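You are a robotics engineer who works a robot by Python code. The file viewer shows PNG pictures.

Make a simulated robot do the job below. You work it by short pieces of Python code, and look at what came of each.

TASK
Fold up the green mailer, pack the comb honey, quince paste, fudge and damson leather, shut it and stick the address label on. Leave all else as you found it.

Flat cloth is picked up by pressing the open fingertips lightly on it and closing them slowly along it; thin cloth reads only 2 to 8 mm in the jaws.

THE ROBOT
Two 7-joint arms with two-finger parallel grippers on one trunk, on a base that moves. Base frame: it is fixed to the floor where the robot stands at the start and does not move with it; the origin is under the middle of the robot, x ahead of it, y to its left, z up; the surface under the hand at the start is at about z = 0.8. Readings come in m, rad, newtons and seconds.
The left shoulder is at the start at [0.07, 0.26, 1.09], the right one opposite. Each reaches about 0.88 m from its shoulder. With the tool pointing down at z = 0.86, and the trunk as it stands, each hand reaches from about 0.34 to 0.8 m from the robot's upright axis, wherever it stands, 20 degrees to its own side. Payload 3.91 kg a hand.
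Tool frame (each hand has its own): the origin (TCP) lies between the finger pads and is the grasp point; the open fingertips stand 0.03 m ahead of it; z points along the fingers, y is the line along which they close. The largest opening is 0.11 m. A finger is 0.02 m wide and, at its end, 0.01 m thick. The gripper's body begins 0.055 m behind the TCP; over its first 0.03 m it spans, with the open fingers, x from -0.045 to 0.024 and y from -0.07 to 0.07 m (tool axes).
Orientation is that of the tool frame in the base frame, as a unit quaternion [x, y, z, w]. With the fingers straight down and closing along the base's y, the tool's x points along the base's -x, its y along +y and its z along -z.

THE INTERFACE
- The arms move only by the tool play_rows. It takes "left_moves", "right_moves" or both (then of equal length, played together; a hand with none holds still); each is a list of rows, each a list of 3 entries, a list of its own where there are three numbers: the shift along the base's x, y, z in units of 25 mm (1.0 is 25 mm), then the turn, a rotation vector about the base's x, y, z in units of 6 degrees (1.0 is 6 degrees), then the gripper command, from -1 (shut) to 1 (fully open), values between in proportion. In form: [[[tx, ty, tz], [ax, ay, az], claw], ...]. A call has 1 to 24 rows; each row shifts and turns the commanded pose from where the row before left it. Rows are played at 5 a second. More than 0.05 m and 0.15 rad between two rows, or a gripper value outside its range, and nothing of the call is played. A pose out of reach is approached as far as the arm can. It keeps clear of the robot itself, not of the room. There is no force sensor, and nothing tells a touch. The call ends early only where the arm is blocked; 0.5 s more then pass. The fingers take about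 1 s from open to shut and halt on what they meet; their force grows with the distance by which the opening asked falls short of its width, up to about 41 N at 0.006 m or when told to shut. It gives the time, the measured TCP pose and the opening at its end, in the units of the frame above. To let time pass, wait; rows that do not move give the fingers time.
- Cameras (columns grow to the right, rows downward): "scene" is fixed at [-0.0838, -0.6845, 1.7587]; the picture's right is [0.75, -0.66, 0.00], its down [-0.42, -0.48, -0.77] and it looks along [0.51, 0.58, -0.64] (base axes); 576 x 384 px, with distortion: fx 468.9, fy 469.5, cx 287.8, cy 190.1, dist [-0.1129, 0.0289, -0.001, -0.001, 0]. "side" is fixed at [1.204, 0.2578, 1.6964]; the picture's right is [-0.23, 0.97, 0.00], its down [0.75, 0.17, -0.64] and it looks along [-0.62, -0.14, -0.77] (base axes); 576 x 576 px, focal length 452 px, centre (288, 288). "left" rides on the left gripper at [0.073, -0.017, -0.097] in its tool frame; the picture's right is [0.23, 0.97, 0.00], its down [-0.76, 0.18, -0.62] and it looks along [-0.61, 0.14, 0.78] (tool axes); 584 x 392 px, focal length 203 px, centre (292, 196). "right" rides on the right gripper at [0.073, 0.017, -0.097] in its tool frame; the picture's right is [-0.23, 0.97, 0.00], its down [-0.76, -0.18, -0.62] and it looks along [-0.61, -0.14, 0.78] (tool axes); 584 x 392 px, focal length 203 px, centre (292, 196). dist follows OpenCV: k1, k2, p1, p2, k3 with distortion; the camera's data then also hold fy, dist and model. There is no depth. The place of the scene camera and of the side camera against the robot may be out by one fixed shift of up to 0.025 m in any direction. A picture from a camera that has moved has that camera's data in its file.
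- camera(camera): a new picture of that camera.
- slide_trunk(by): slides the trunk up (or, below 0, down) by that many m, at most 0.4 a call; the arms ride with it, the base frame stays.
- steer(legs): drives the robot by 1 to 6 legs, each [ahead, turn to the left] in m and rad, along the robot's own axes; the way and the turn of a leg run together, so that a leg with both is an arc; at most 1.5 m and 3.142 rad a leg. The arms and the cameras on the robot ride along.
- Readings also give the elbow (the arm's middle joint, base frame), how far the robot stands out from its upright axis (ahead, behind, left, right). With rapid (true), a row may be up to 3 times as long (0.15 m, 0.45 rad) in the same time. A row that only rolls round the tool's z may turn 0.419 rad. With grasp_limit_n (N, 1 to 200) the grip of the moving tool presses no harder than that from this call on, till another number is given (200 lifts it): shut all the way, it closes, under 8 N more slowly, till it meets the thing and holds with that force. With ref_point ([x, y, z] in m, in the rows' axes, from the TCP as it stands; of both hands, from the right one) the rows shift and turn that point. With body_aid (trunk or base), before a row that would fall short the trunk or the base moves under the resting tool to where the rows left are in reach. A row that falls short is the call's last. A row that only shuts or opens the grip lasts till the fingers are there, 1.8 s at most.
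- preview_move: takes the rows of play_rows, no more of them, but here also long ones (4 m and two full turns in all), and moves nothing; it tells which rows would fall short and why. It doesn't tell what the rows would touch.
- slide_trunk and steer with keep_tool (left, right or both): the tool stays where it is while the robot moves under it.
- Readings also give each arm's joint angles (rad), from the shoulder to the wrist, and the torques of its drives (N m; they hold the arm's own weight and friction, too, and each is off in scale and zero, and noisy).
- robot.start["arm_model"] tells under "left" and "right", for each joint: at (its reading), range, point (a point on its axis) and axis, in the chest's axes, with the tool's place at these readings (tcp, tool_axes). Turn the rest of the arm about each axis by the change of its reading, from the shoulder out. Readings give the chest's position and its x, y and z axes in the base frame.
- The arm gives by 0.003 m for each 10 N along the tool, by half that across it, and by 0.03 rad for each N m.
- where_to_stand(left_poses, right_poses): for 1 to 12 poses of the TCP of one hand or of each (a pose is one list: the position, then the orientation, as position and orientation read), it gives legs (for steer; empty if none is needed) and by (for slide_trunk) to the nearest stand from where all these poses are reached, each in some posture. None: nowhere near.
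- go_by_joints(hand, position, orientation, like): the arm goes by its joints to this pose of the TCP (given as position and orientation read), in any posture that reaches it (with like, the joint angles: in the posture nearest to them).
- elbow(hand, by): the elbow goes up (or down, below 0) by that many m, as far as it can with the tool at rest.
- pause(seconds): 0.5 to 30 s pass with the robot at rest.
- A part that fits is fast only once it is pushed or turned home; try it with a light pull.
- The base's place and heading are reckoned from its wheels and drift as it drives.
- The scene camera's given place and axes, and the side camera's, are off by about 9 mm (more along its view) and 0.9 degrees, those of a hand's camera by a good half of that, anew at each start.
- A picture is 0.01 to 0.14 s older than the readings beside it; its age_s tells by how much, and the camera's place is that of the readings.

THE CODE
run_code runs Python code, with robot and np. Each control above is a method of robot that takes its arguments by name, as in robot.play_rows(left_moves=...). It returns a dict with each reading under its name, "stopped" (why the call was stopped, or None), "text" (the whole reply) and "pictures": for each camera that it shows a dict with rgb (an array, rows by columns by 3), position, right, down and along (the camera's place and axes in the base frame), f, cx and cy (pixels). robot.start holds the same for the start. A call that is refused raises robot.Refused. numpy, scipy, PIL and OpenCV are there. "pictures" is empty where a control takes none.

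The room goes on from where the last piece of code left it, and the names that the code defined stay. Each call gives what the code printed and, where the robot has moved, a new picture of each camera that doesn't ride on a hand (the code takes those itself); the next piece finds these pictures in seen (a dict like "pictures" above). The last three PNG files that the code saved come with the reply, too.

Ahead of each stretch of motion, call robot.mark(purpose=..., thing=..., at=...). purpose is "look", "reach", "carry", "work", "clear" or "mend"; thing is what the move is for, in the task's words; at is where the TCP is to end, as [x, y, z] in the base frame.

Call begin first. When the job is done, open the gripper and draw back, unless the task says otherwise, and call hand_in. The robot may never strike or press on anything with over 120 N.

Request:
begin()

```text
The code runs in /workdir/runs/start0.
time: 0.0
left_position: [0.4411, 0.3686, 1.1126]
left_orientation: [0.001, 1.0, 0.0, -0.001]
left_gripper_width: 0.11
left_joint angles: [-0.316, 2.56, 0.525, 1.894, -1.168, 0.85, 2.513]
left_joint torques: [18.34, 10.81, 5.59, -4.14, -0.07, -0.04, -0.1]
left_elbow: [0.1968, 0.4548, 1.3891]
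right_position: [0.456, -0.0204, 1.0858]
right_orientation: [0.0, 1.0, 0.0, 0.0]
right_gripper_width: 0.1101
right_joint angles: [2.484, 0.016, -2.023, 1.682, -1.018, 0.86, -3.011]
right_joint torques: [13.45, 3.58, 3.8, -3.37, -0.03, 0.02, -0.21]
right_elbow: [0.3097, -0.2384, 1.3822]
trunk travel left (down, up): [-0.6, 0.34]
robot x, y, heading: [-0.0006, 0.0014, 0.003]
stands out: [0.504, 0.284, 0.537, 0.328]
chest position: [0.0007, 0.0001, 1.0903]
chest axes: [[1.0, 0.0, -0.0001], [0.0, 1.0, -0.0002], [0.0001, 0.0002, 1.0]]
at 0 s; pictures: scene, side
```

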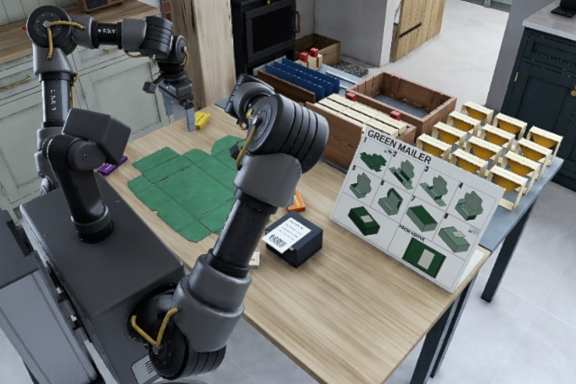

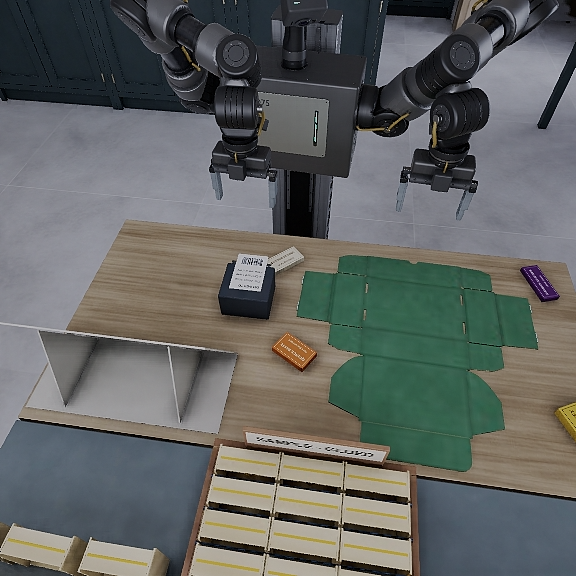

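```python
from PIL import Image
import cv2, json
print(robot.start.keys())
print(robot.start["text"][:3000])
print(robot.start["arm_model"])
pics={}
for c in ["scene","side","left","right"]:
    r=robot.camera(camera=c)
    p=r["pictures"][c]; pics[c]=p
    print(c,{k:(v if k!='rgb' else v.shape) for k,v in p.items()})
def save(name,img,scale=1,crop=None):
    if isinstance(img,dict): img=img['rgb']
    im=Image.fromarray(np.asarray(img).astype(np.uint8))
    if crop: im=im.crop(crop)
    if scale!=1: im=im.resize((int(im.width*scale),int(im.height*scale)),Image.LANCZOS)
    im.save(name)
save('board.png',pics['scene'],5,(320,115,520,300))
save('left.png',pics['left'],2)
save('right.png',pics['right'],2)
```

```text
dict_keys(['stopped', 'text', 'time', 'left_position', 'left_orientation', 'left_gripper_width', 'left_joint angles', 'left_joint torques', 'left_elbow', 'right_position', 'right_orientation', 'right_gripper_width', 'right_joint angles', 'right_joint torques', 'right_elbow', 'trunk travel left (down, up)', 'robot x, y, heading', 'stands out', 'chest position', 'chest axes', 'pictures', 'arm_model'])
time: 0.0
left_position: [0.4411, 0.3686, 1.1126]
left_orientation: [0.001, 1.0, 0.0, -0.001]
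left_gripper_width: 0.11
left_joint angles: [-0.316, 2.56, 0.525, 1.894, -1.168, 0.85, 2.513]
left_joint torques: [18.34, 10.81, 5.59, -4.14, -0.07, -0.04, -0.1]
left_elbow: [0.1968, 0.4548, 1.3891]
right_position: [0.456, -0.0204, 1.0858]
right_orientation: [0.0, 1.0, 0.0, 0.0]
right_gripper_width: 0.1101
right_joint angles: [2.484, 0.016, -2.023, 1.682, -1.018, 0.86, -3.011]
right_joint torques: [13.45, 3.58, 3.8, -3.37, -0.03, 0.02, -0.21]
right_elbow: [0.3097, -0.2384, 1.3822]
trunk travel left (down, up): [-0.6, 0.34]
robot x, y, heading: [-0.0006, 0.0014, 0.003]
stands out: [0.504, 0.284, 0.537, 0.328]
chest position: [0.0007, 0.0001, 1.0903]
chest axes: [[1.0, 0.0, -0.0001], [0.0, 1.0, -0.0002], [0.0001, 0.0002, 1.0]]
{'left': {'at': [-0.31625, 2.56005, 0.52465, 1.89281, -1.1685, 0.84945, 2.5124], 'range': [[-1.15192, 2.96706], [-0.40143, 2.56563], [-2.56563, 2.56563], [0.03491, 2.51327], [-1.46608, 1.46608], [-2.00713, 2.00713], [-3.00197, 3.00197]], 'point': [[0.0698, 0.1876, 0.0001], [0.0698, 0.26, 0.0001], [0.0993, 0.3223, 0.0903], [0.1963, 0.4548, 0.3004], [0.3937, 0.3344, 0.2637], [0.4408, 0.3687, 0.2125], [0.4408, 0.3687, 0.1575]], 'axis': [[0.0, -1.0, -0.0002], [0.9505, 0.0, -0.3109], [-0.2597, -0.5492, -0.7943], [0.3283, 0.7233, -0.6075], [-0.5338, -0.3885, -0.7511], [-0.5885, 0.8085, 0.0], [-0.0002, -0.0001, 1.0]], 'slides': [False, False, False, False, False, False, False], 'tcp': [0.4408, 0.3687, 0.0225], 'tool_axes': [[-1.0, 0.0, -0.0002], [0.0, 1.0, 0.0001], [0.0002, 0.0001, -1.0]]}, 'right': {'at': [2.48395, 0.01518, -2.02301, 1.6832, -1.01665, 0.85975, -3.00999], 'range': [[-1.15192, 2.96706], [-0.40143, 2.56563], [-2.56563, 2.56563], [0.03491, 2.51327], [-1.46608, 1.46608], [-2.00713, 2.00713], [-3.00197, 3.00197]], 'point': [[0.0698, -0.188, 0.0001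], [0.0698, -0.2603, 0.0], [0.1392, -0.2621, 0.0899], [0.312, -0.2382, 0.2916], [0.3979, -0.0278, 0.2354], [0.4561, -0.02, 0.1848], [0.4561, -0.02, 0.1298]], 'axis': [[0.0, -1.0, -0.0002], [0.7915, 0.0001, -0.6111], [0.6111, -0.0153, 0.7914], [-0.7079, 0.4369, 0.555], [0.6469, 0.0856, 0.7577], [-0.1314, 0.9913, 0.0002], [0.0001, 0.0002, -1.0]], 'slides': [False, False, False, False, False, False, False], 'tcp': [0.4562, -0.02, -0.0052], 'tool_axes': [[-1.0, -0.0001, -0.0001], [-0.0001, 1.0, 0.0002], [0.0001, 0.0002, -1.0]]}}
scene {'position': array([-0.0838, -0.6845,  1.7587]), 'right': array([ 0.7549, -0.6558,  0.    ]), 'down': array([-0.4181, -0.4813, -0.7705]), 'along': array([ 0.5053,  0.5816, -0.6375]), 'f': 468.9, 'cx': 287.8, 'cy': 190.1, 'fy': 469.5, 'dist': array([-0.1129,  0.0289, -0.001 , -0.001 ,  0.    ]), 'model': 'radial', 'age_s': 0.051, 'rgb': (384, 576, 3)}
side {'position': array([1.204 , 0.2578, 1.6964]), 'right': array([-0.2263,  0.974 ,  0.    ]), 'down': array([ 0.7522,  0.1748, -0.6354]), 'along': array([-0.6189, -0.1438, -0.7722]), 'f': 452.1, 'cx': 288.0, 'cy': 288.0, 'age_s': 0.046, 'rgb': (576, 576, 3)}
left {'position': array([0.3682, 0.351 , 1.2098]), 'right': array([-2.269e-01,  9.740e-01,  9.000e-04]), 'down': array([0.761 , 0.1768, 0.6241]), 'along': array([ 0.6078,  0.1423, -0.7813]), 'f': 202.8, 'cx': 292.0, 'cy': 196.0, 'age_s': 0.039, 'rgb': (392, 584, 3)}
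right {'position': array([ 0.3841, -0.0024,  1.181 ]), 'right': array([ 0.2272,  0.9739, -0.001 ]), 'down': array([ 0.7611, -0.177 ,  0.624 ]), 'along': array([ 0.6075, -0.1425, -0.7814]), 'f': 202.8, 'cx': 292.0, 'cy': 196.0, 'age_s': 0.04, 'rgb': (392, 584, 3)}
at 0 s; pictures: board.png, left.png, right.png
```

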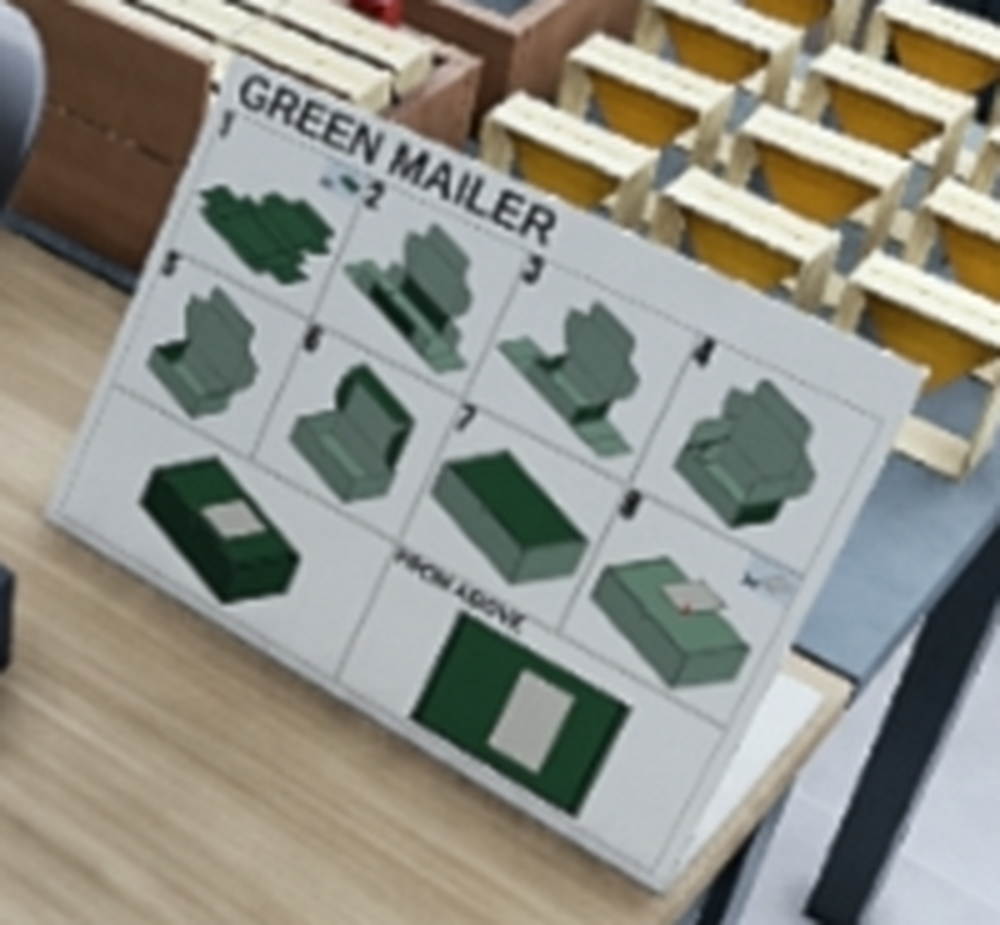

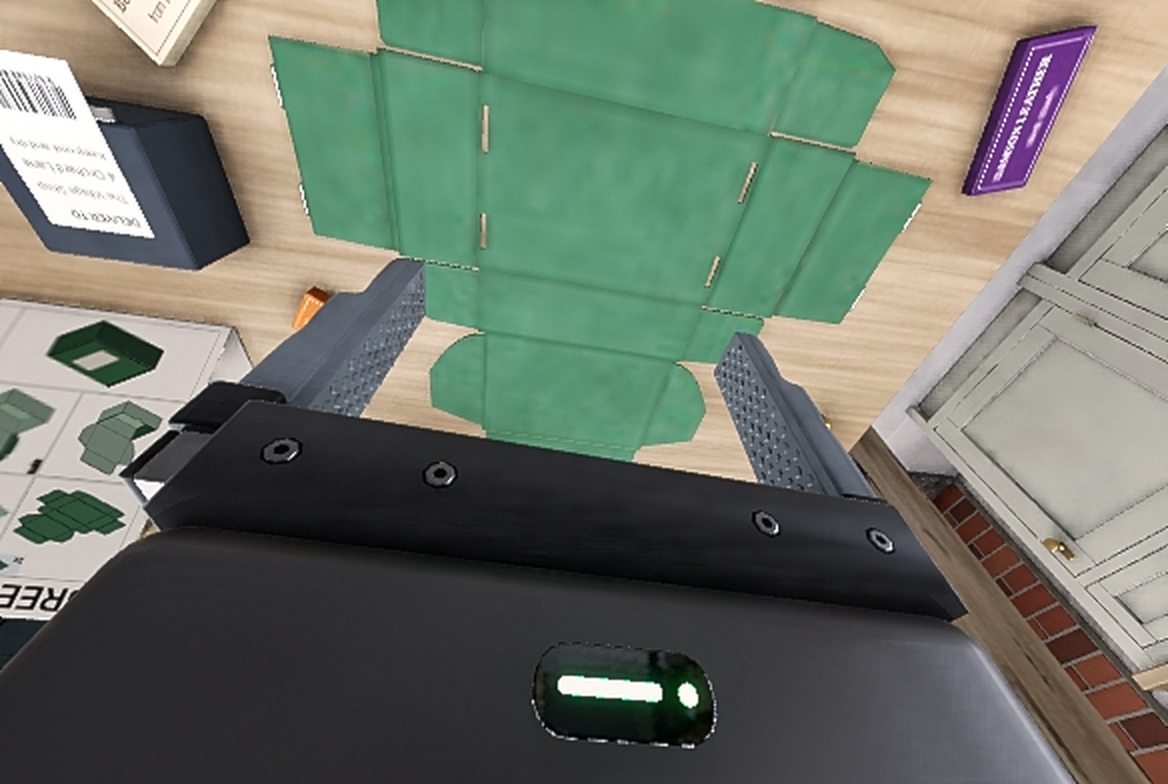

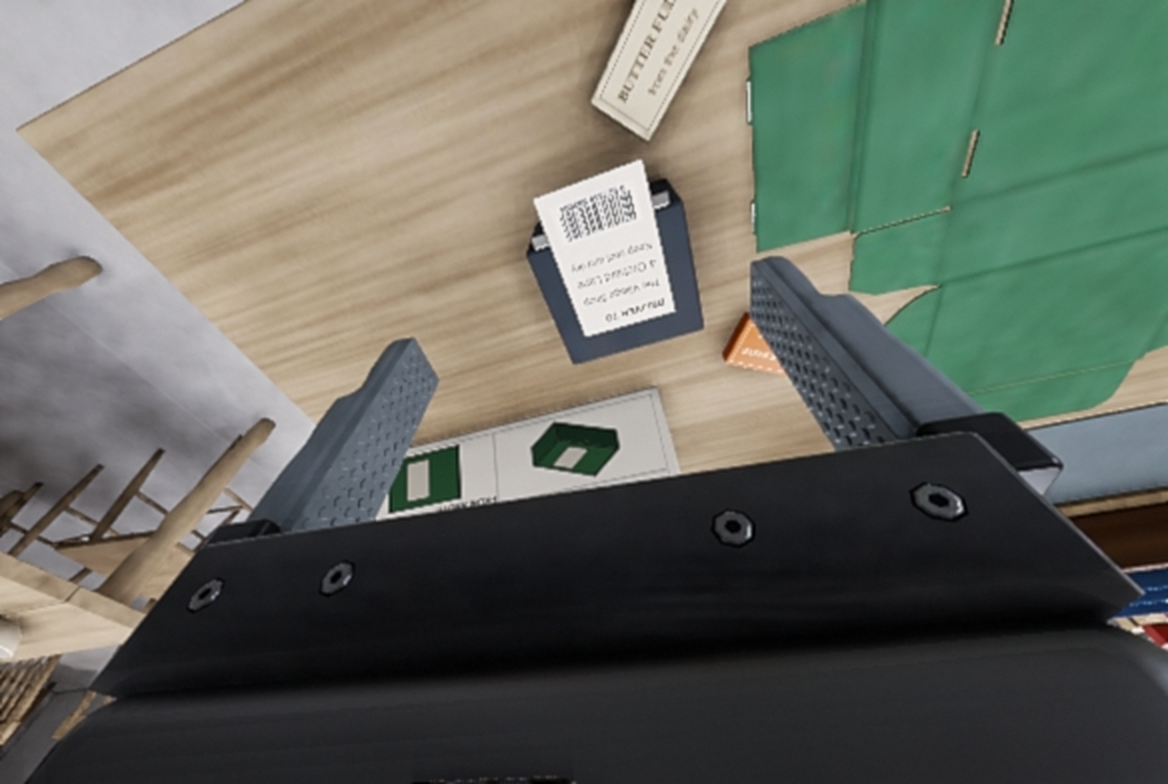

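```python
def grab(c,n=1):
    ps=[robot.camera(camera=c)["pictures"][c] for i in range(n)]
    p=dict(ps[-1]); p['rgb']=np.mean([q['rgb'].astype(float) for q in ps],axis=0)
    return p
def proj(p,P):
    P=np.asarray(P,float); d=P-p['position']
    x=d@p['right']; y=d@p['down']; z=d@p['along']
    x=x/z;y=y/z
    if 'dist' in p:
        k1,k2,p1,p2,k3=p['dist']; r2=x*x+y*y
        f=1+k1*r2+k2*r2*r2+k3*r2**3
        x,y=x*f+2*p1*x*y+p2*(r2+2*x*x), y*f+p1*(r2+2*y*y)+2*p2*x*y
    return np.stack([p['cx']+p['f']*x,p['cy']+p.get('fy',p['f'])*y],-1)
def ray(p,u,v):
    x=(u-p['cx'])/p['f']; y=(v-p['cy'])/p.get('fy',p['f'])
    if 'dist' in p:
        q=cv2.undistortPoints(np.array([[[x,y]]],float),np.eye(3),np.array(p['dist']))[0,0]; x,y=q
    d=p['along']+x*p['right']+y*p['down']
    return d/np.linalg.norm(d)
def bp(p,u,v,z):
    d=ray(p,u,v); return p['position']+d*(z-p['position'][2])/d[2]
def tri(obs):
    A=np.zeros((3,3));b=np.zeros(3)
    for p,u,v in obs:
        d=ray(p,u,v); M=np.eye(3)-np.outer(d,d); A+=M; b+=M@p['position']
    X=np.linalg.solve(A,b)
    return X,[np.round(proj(p,X)-[u,v],1) for p,u,v in obs]
def rect(p,z,x0,x1,y0,y1,res=0.001,grid=0.05):
    # image: up=+x, left=+y
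    xs=np.arange(x1,x0,-res); ys=np.arange(y1,y0,-res)
    X,Y=np.meshgrid(xs,ys,indexing='ij')
    uv=proj(p,np.stack([X,Y,np.full_like(X,z)],-1)).astype(np.float32)
    im=cv2.remap(np.asarray(p['rgb']).astype(np.float32),uv[...,0]-0.5*0,uv[...,1]-0.5*0,cv2.INTER_CUBIC).clip(0,255).astype(np.uint8).copy()
    if grid:
        for x in np.arange(np.ceil(x0/grid)*grid,x1,grid):
            r=int(round((x1-x)/res)); cv2.line(im,(0,r),(12,r),(255,0,0),1); cv2.putText(im,'%.2f'%x,(14,r+4),0,0.4,(255,0,0),1)
            for y in np.arange(np.ceil(y0/grid)*grid,y1,grid):
                c=int(round((y1-y)/res)); cv2.circle(im,(c,r),1,(255,0,0),-1)
        for y in np.arange(np.ceil(y0/grid)*grid,y1,grid):
            c=int(round((y1-y)/res)); cv2.line(im,(c,0),(c,12),(255,0,0),1); cv2.putText(im,'%.2f'%y,(c-14,24),0,0.4,(255,0,0),1)
    return im
P0={c:grab(c,8) for c in ["scene","side","left","right"]}
save('a.png',rect(P0['side'],0.8,0.2,0.9,-0.2,0.85,0.0008))
save('b.png',rect(P0['left'],0.8,0.2,0.9,-0.2,0.85,0.0008))
save('c.png',P0['side'],4,(280,240,576,490))
```

```text
at 0 s; pictures: a.png, b.png, c.png
```

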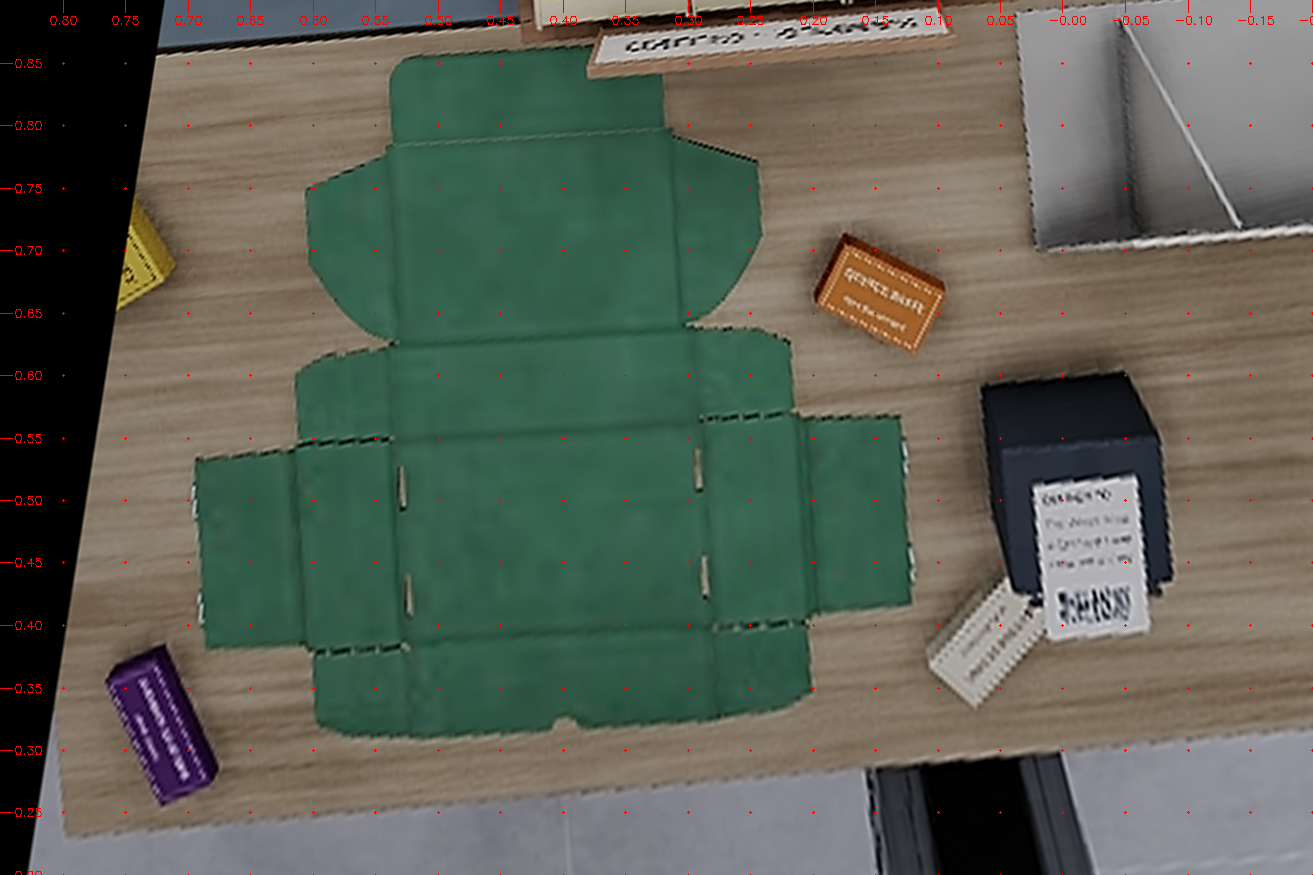

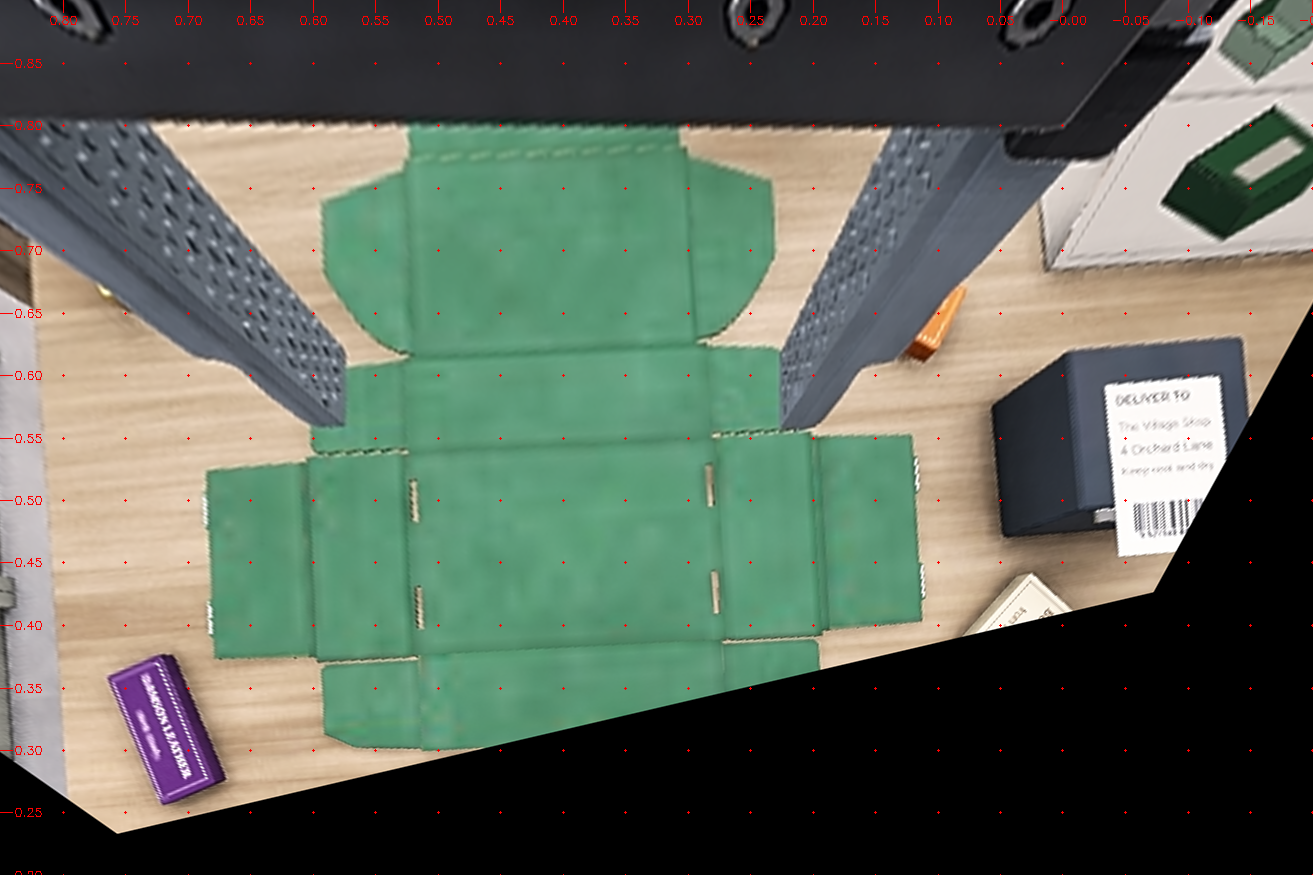

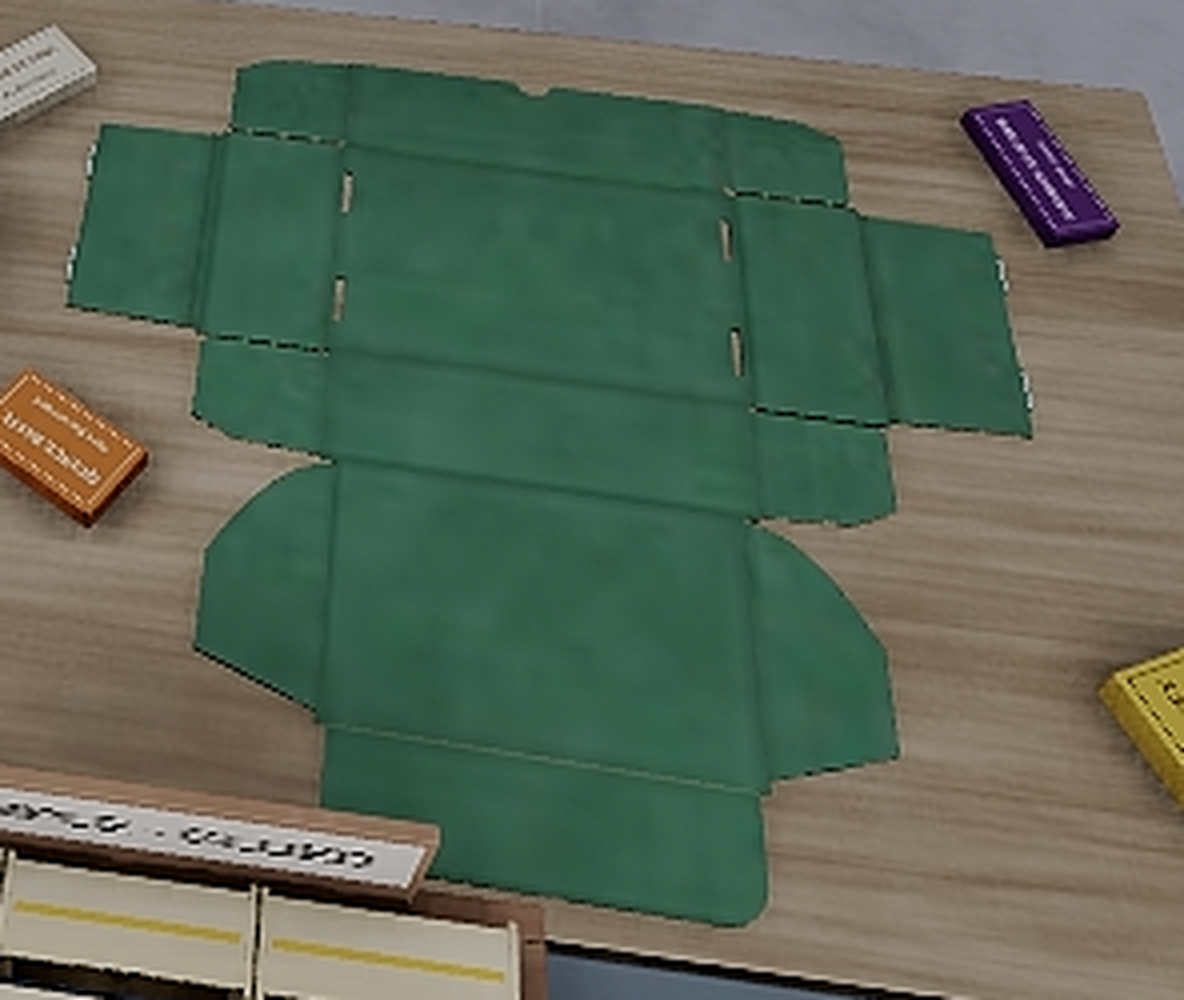

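```python
src=np.array([[320+235/5,115+55/5],[320+925/5,115+372/5],[320+660/5,115+895/5],[320+47/5,115+515/5]],np.float32)-0.5+0.1
W,H=1500,1150
M=cv2.getPerspectiveTransform(src,np.array([[0,0],[W,0],[W,H],[0,H]],np.float32))
Ps=grab('scene',30)
im=cv2.warpPerspective(Ps['rgb'].astype(np.float32),M,(W,H),flags=cv2.INTER_LANCZOS4).clip(0,255)
save('a.png',im)
save('b.png',Ps,5,(90,90,340,290))
save('c.png',rect(P0['right'],0.8,0.2,0.9,-0.45,0.6,0.0008))
```

```text
at 0 s; pictures: a.png, b.png, c.png
```

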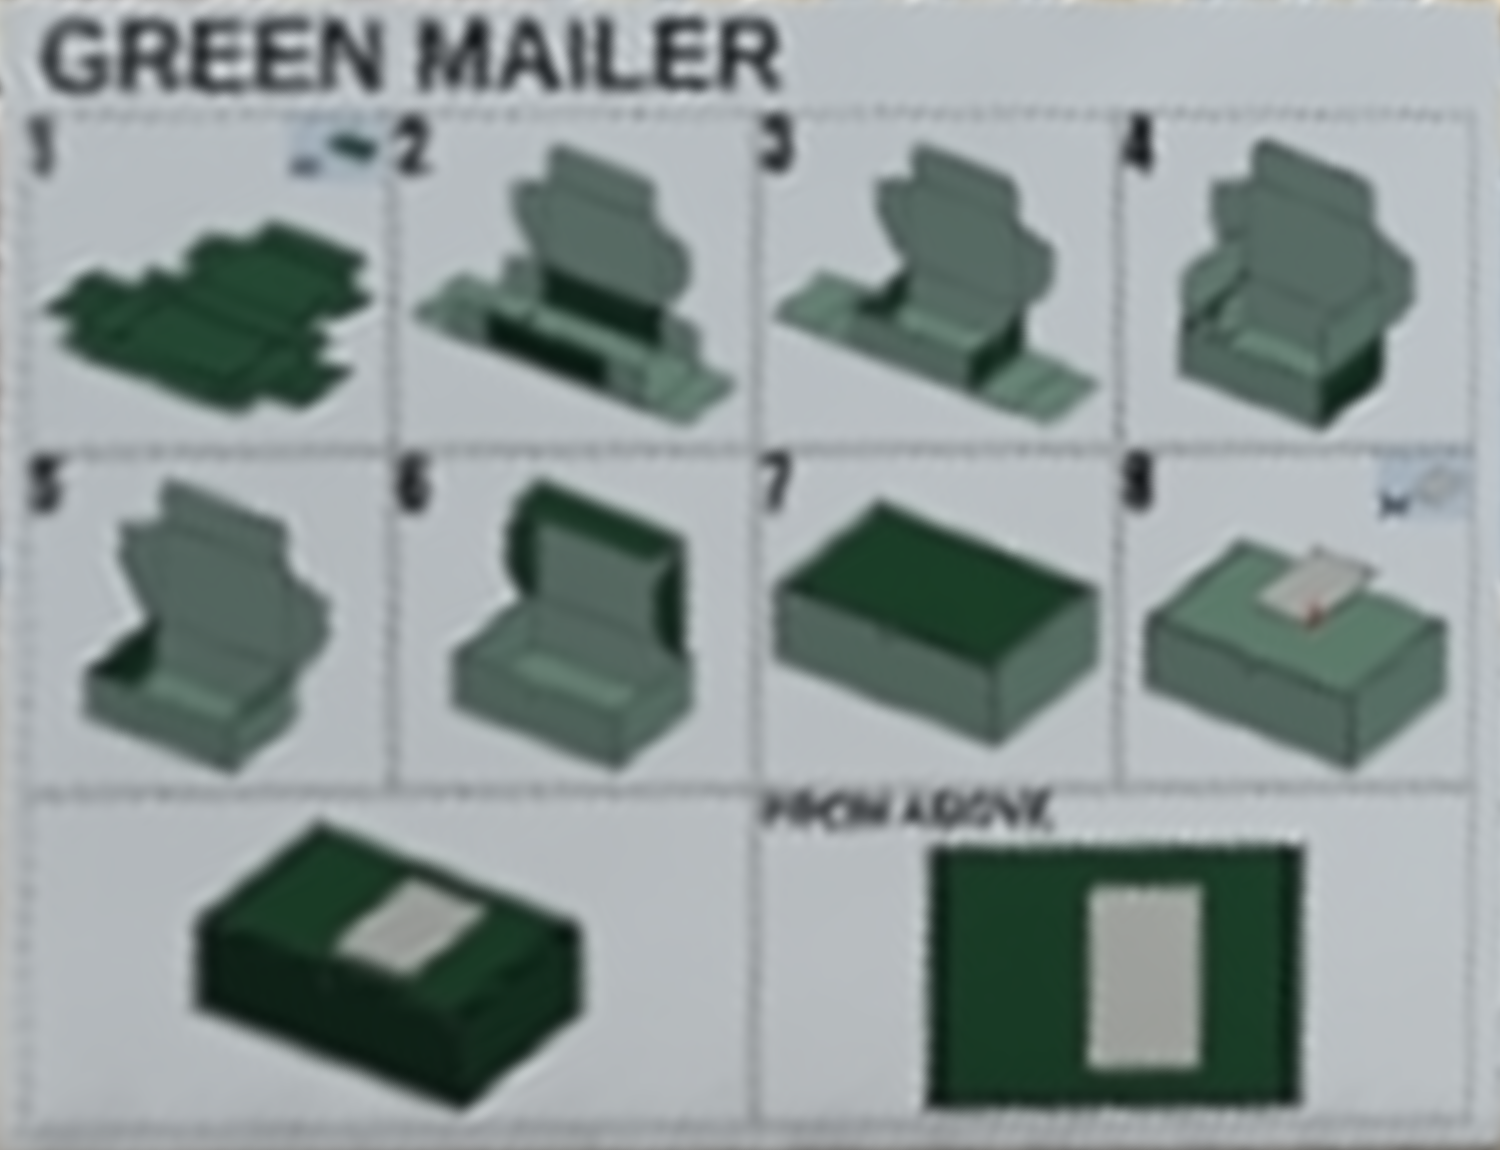

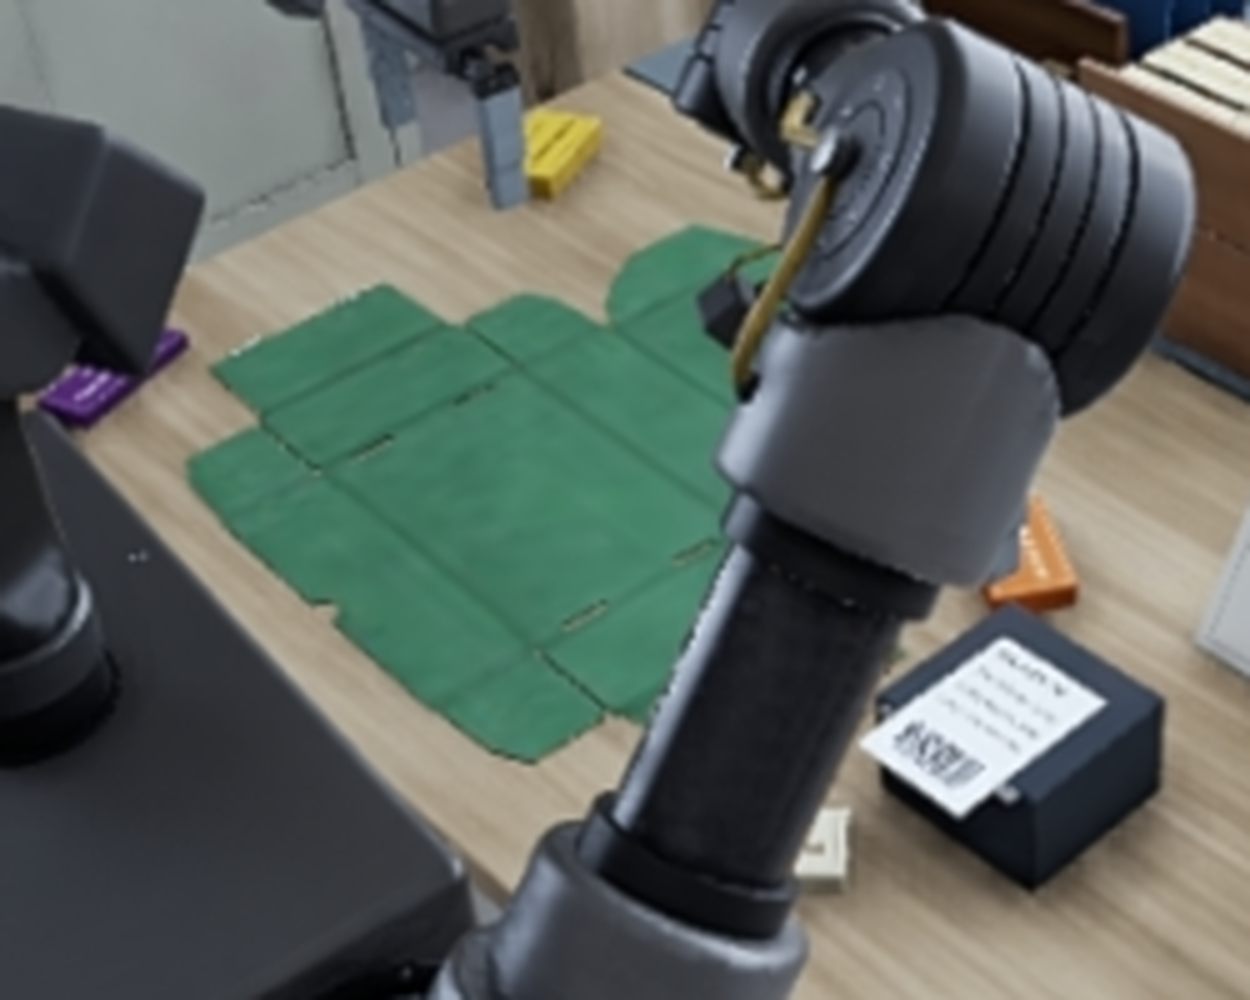

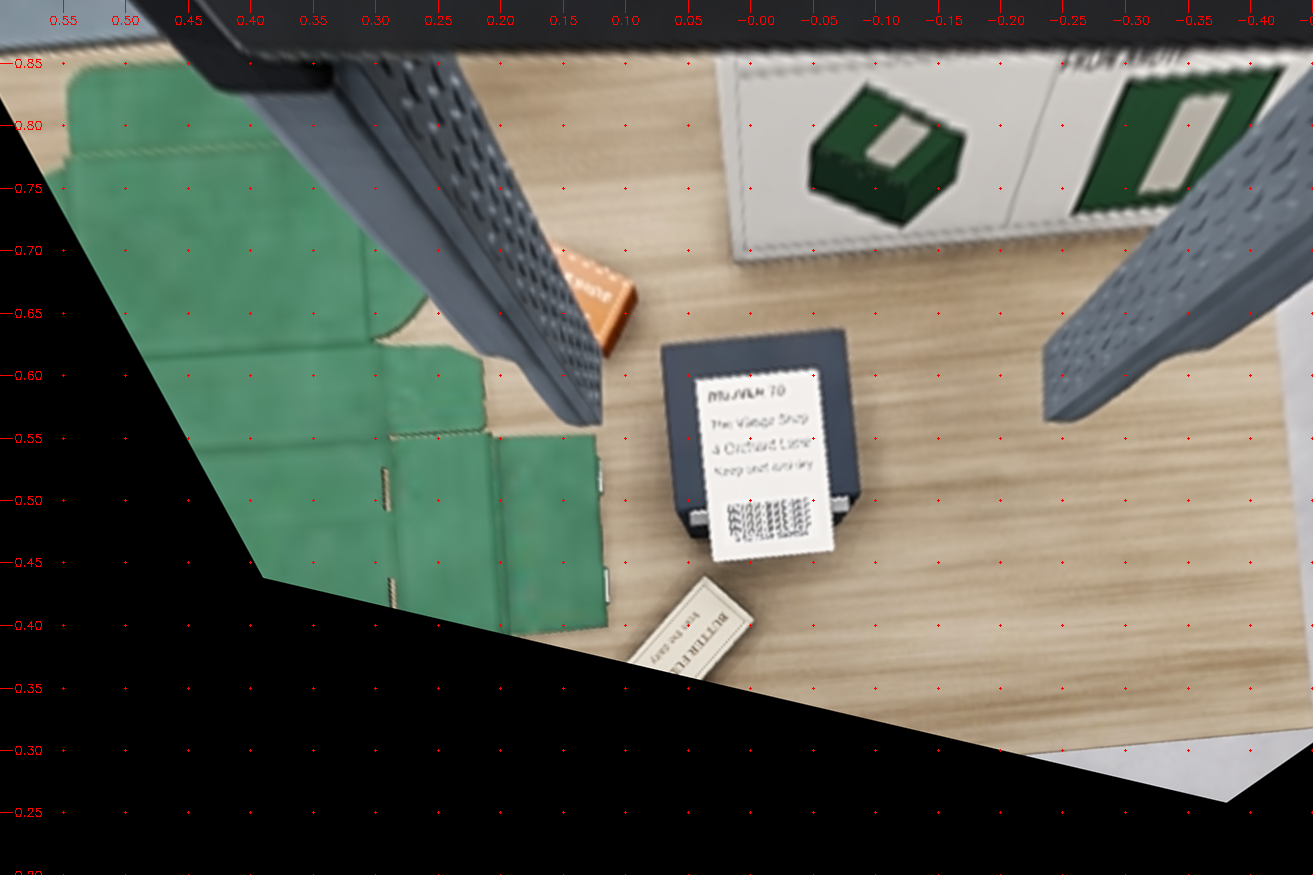

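```python
def zoomgrid(p,crop,s,step=10):
    im=Image.fromarray(np.asarray(p['rgb']).clip(0,255).astype(np.uint8)).crop(crop)
    im=np.array(im.resize((im.width*s,im.height*s),Image.BICUBIC))
    for u in range((crop[0]//step+1)*step,crop[2],step):
        c=int((u-crop[0])*s); cv2.line(im,(c,0),(c,6),(255,0,0),1)
        if u%(2*step)==0: cv2.putText(im,str(u),(c-12,18),0,0.4,(255,0,0),1)
    for v in range((crop[1]//step+1)*step,crop[3],step):
        r=int((v-crop[1])*s); cv2.line(im,(0,r),(6,r),(255,0,0),1)
        if v%(2*step)==0: cv2.putText(im,str(v),(8,r+4),0,0.4,(255,0,0),1)
    return im
save('a.png',zoomgrid(P0['left'],(120,0,300,180),7))
save('b.png',zoomgrid(P0['left'],(330,0,510,190),7))
save('c.png',zoomgrid(P0['right'],(340,0,520,180),7))
```

```text
at 0 s; pictures: a.png, b.png, c.png
```

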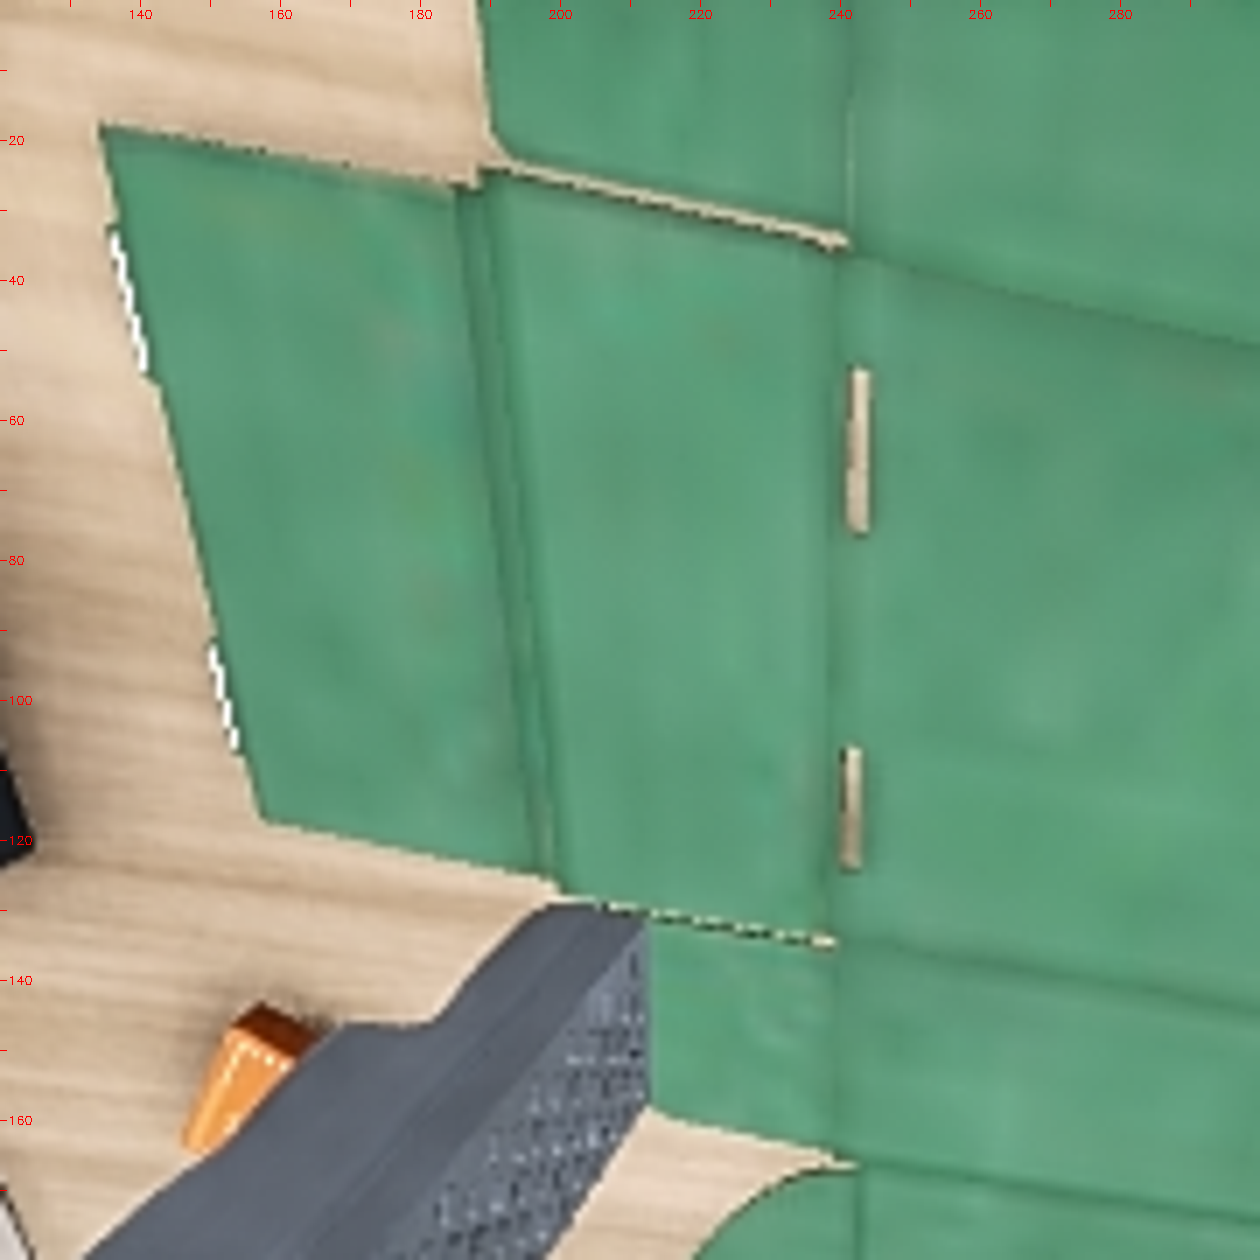

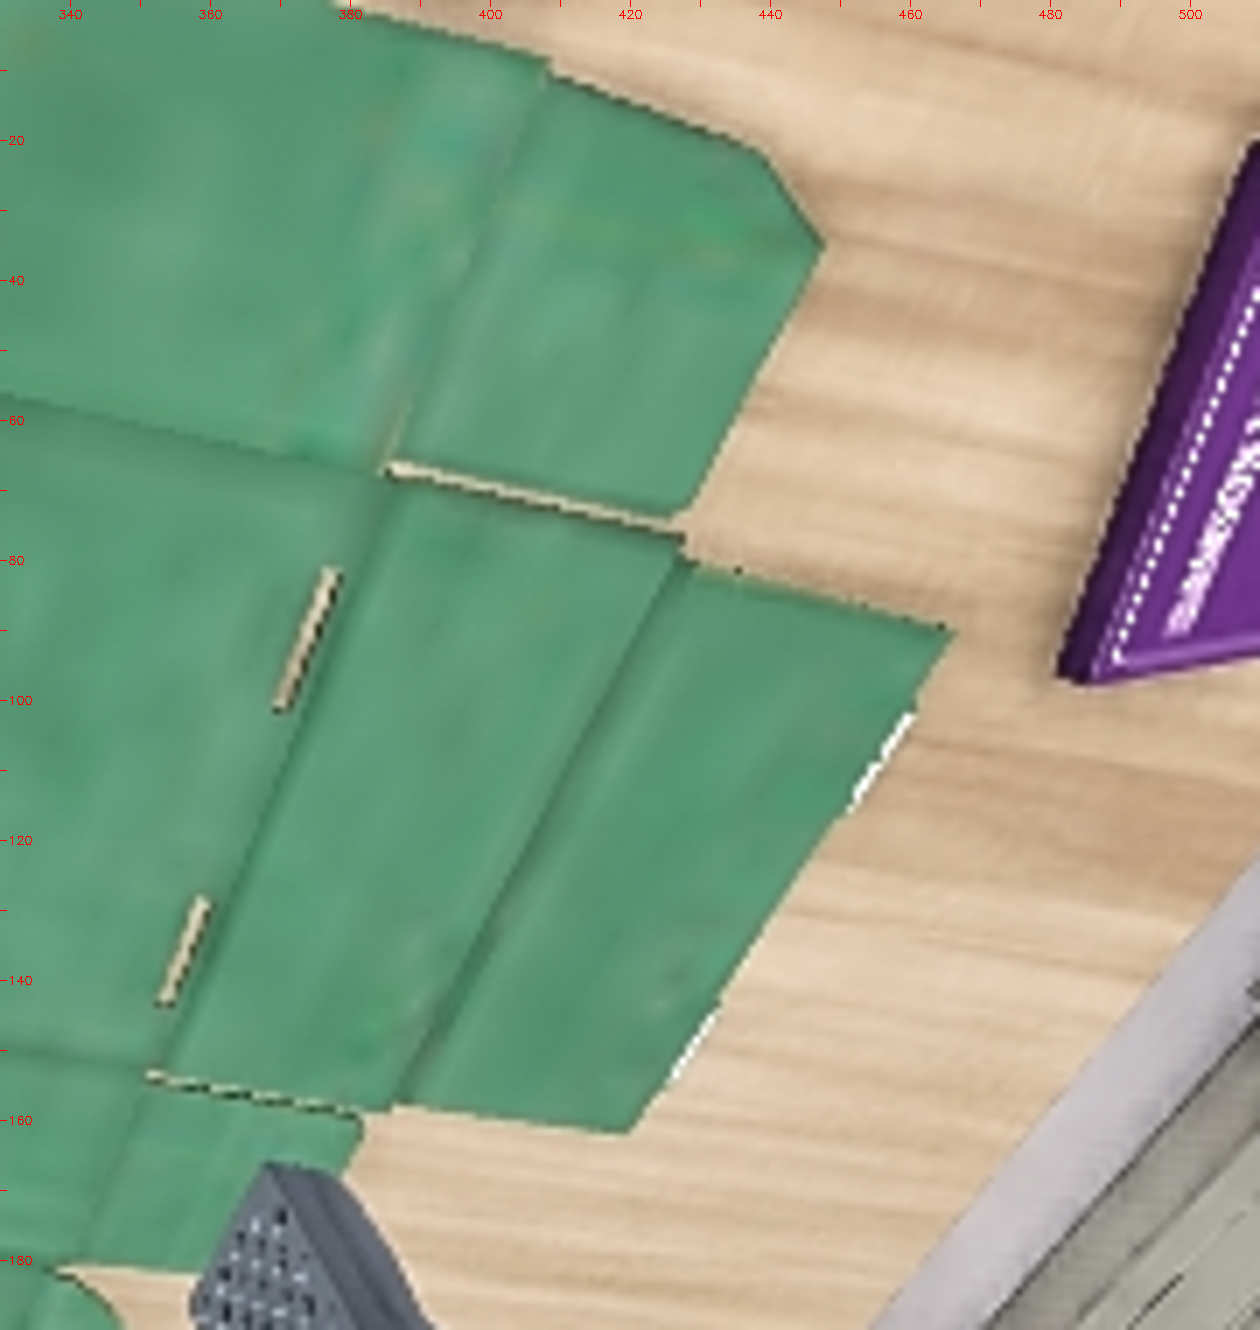

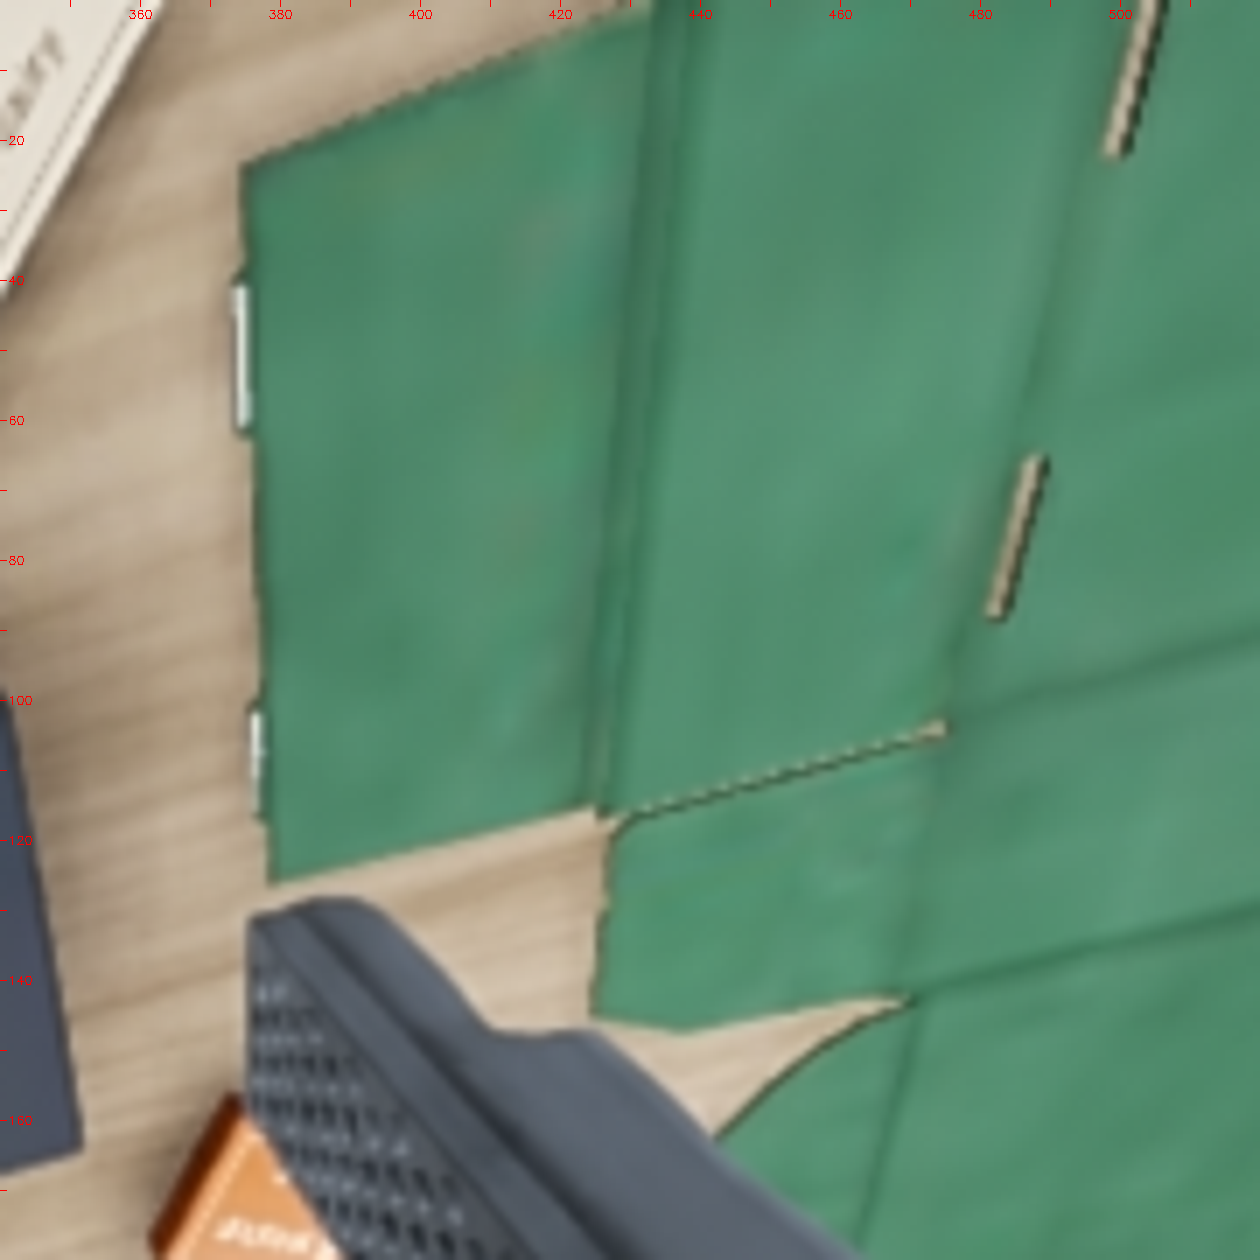

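```python
L0=dict(RIf=(134.3,17.4),RIb=(157.4,117.3),sRF0=(242.9,52.7),sRF1=(242.4,76.1),sRB0=(241.7,106.7),sRB1=(241.6,124.3),
 LIf=(466.7,90.1),LIb=(420,161.9),sLF0=(377.6,81.3),sLF1=(370,101.7),sLB0=(359.3,128.3),sLB1=(353.6,143.6))
R0=dict(RIf=(374.4,23.3),RIb=(378.3,126.3),sRF1=(499.4,22.4),sRB0=(488.3,65),sRB1=(482.4,88.6))
S0=dict(RIf=(101,124),RIb=(66,306),sRF0=(350,171),sRF1=(346,212),sRB0=(341,277),sRB1=(337,321),LIf=(992,233),LIb=(1033,438),sLF0=(724,218),sLF1=(728,261),sLB0=(735,328),sLB1=(740,376))
S0={k:(280+v[0]/4,240+v[1]/4) for k,v in S0.items()}
np.set_printoptions(precision=4,suppress=True,linewidth=160)
for k in L0:
    print(k,bp(P0['left'],*L0[k],0.8),bp(P0['side'],*S0[k],0.8), tri([(P0['left'],*L0[k]),(P0['side'],*S0[k])])[0], tri([(P0['left'],*L0[k]),(P0['right'],*R0[k])])[0] if k in R0 else '')
from scipy.spatial.transform import Rotation as Rot
from scipy.optimize import least_squares
AM=robot.start['arm_model']
def fk(h,q,full=False):
    m=AM[h]; R=np.eye(3); t=np.zeros(3); pts=[];axs=[]
    for i in range(7):
        a=np.array(m['axis'][i]); a=a/np.linalg.norm(a); p=np.array(m['point'][i])
        pts.append(R@p+t); axs.append(R@a)
        Ri=cv2.Rodrigues(a*(q[i]-m['at'][i]))[0]
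        t=R@(p-Ri@p)+t; R=R@Ri
    P=R@np.array(m['tcp'])+t; Rt=R@np.array(m['tool_axes']).T
    return (P,Rt,np.array(pts),np.array(axs)) if full else (P,Rt)
for h in ['left','right']:
    print(fk(h,np.zeros(7),True))
```

```text
RIf [0.4033 0.1138 0.8   ] [0.4184 0.1222 0.8   ] [0.4061 0.1154 0.7912] [0.4011 0.1145 0.8013]
RIb [0.5535 0.1218 0.8   ] [0.5686 0.1315 0.8   ] [0.5586 0.124  0.7911] [0.5519 0.1237 0.8034]
sRF0 [0.4101 0.2778 0.8   ] [0.4217 0.2876 0.8   ] [0.4122 0.2822 0.7913] 
sRF1 [0.4442 0.2796 0.8   ] [0.4564 0.2892 0.8   ] [0.4469 0.2838 0.7908] [0.4398 0.2813 0.8099]
sRB0 [0.4958 0.2823 0.8   ] [0.5086 0.2923 0.8   ] [0.4997 0.2867 0.7906] [0.4909 0.284  0.8103]
sRB1 [0.5298 0.2846 0.8   ] [0.5424 0.2939 0.8   ] [0.5342 0.2888 0.7908] [0.5245 0.2863 0.8102]
LIf [0.3737 0.6803 0.8   ] [0.3812 0.6877 0.8   ] [0.3734 0.6906 0.7899] 
LIb [0.524  0.6875 0.8   ] [0.5339 0.6953 0.8   ] [0.5277 0.6982 0.79  ] 
sLF0 [0.3977 0.5149 0.8   ] [0.407  0.5233 0.8   ] [0.3983 0.5231 0.7885] 
sLF1 [0.432  0.5173 0.8   ] [0.4417 0.5254 0.8   ] [0.4336 0.5253 0.7889] 
sLB0 [0.4835 0.5194 0.8   ] [0.4931 0.5289 0.8   ] [0.4865 0.5279 0.7897] 
sLB1 [0.517  0.5217 0.8   ] [0.5281 0.5313 0.8   ] [0.5212 0.5306 0.7889] 
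(array([ 0.0699,  0.2601, -0.8779]), array([[-1.    ,  0.0001,  0.0001],
       [ 0.0001,  1.    ,  0.0002],
       [-0.0001,  0.0002, -1.    ]]), array([[ 0.0698,  0.1876,  0.0001],
       [ 0.0698,  0.26  ,  0.0001],
       [ 0.0698,  0.2601, -0.1134],
       [ 0.1009,  0.26  , -0.3783],
       [ 0.0699,  0.2601, -0.6103],
       [ 0.0698,  0.2601, -0.6879],
       [ 0.0699,  0.2601, -0.7429]]), array([[ 0.    , -1.    , -0.0002],
       [ 1.    , -0.0001,  0.0001],
       [-0.    , -0.0001,  1.    ],
       [-0.0001, -1.    , -0.0001],
       [ 1.    , -0.0001,  0.0001],
       [-0.0001, -1.    , -0.0002],
       [-0.0001, -0.0002,  1.    ]]))
(array([ 0.07  , -0.2603, -0.8778]), array([[-1.    , -0.    , -0.    ],
       [-0.    ,  1.    ,  0.0002],
       [ 0.    ,  0.0002, -1.    ]]), array([[ 0.0698, -0.188 ,  0.0001],
       [ 0.0697, -0.2603,  0.0002],
       [ 0.0698, -0.2603, -0.1134],
       [ 0.1008, -0.2603, -0.3783],
       [ 0.0698, -0.2602, -0.6103],
       [ 0.0699, -0.2603, -0.6878],
       [ 0.0699, -0.2603, -0.7428]]), array([[ 0.    , -1.    , -0.0002],
       [-1.    , -0.    , -0.0002],
       [ 0.0001,  0.0002, -1.    ],
       [ 0.0001, -1.    , -0.0002],
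       [-1.    , -0.0001, -0.    ],
       [ 0.0001, -1.    , -0.0002],
       [-0.    ,  0.0002, -1.    ]]))
at 0 s; pictures: none, as the robot has not moved
```

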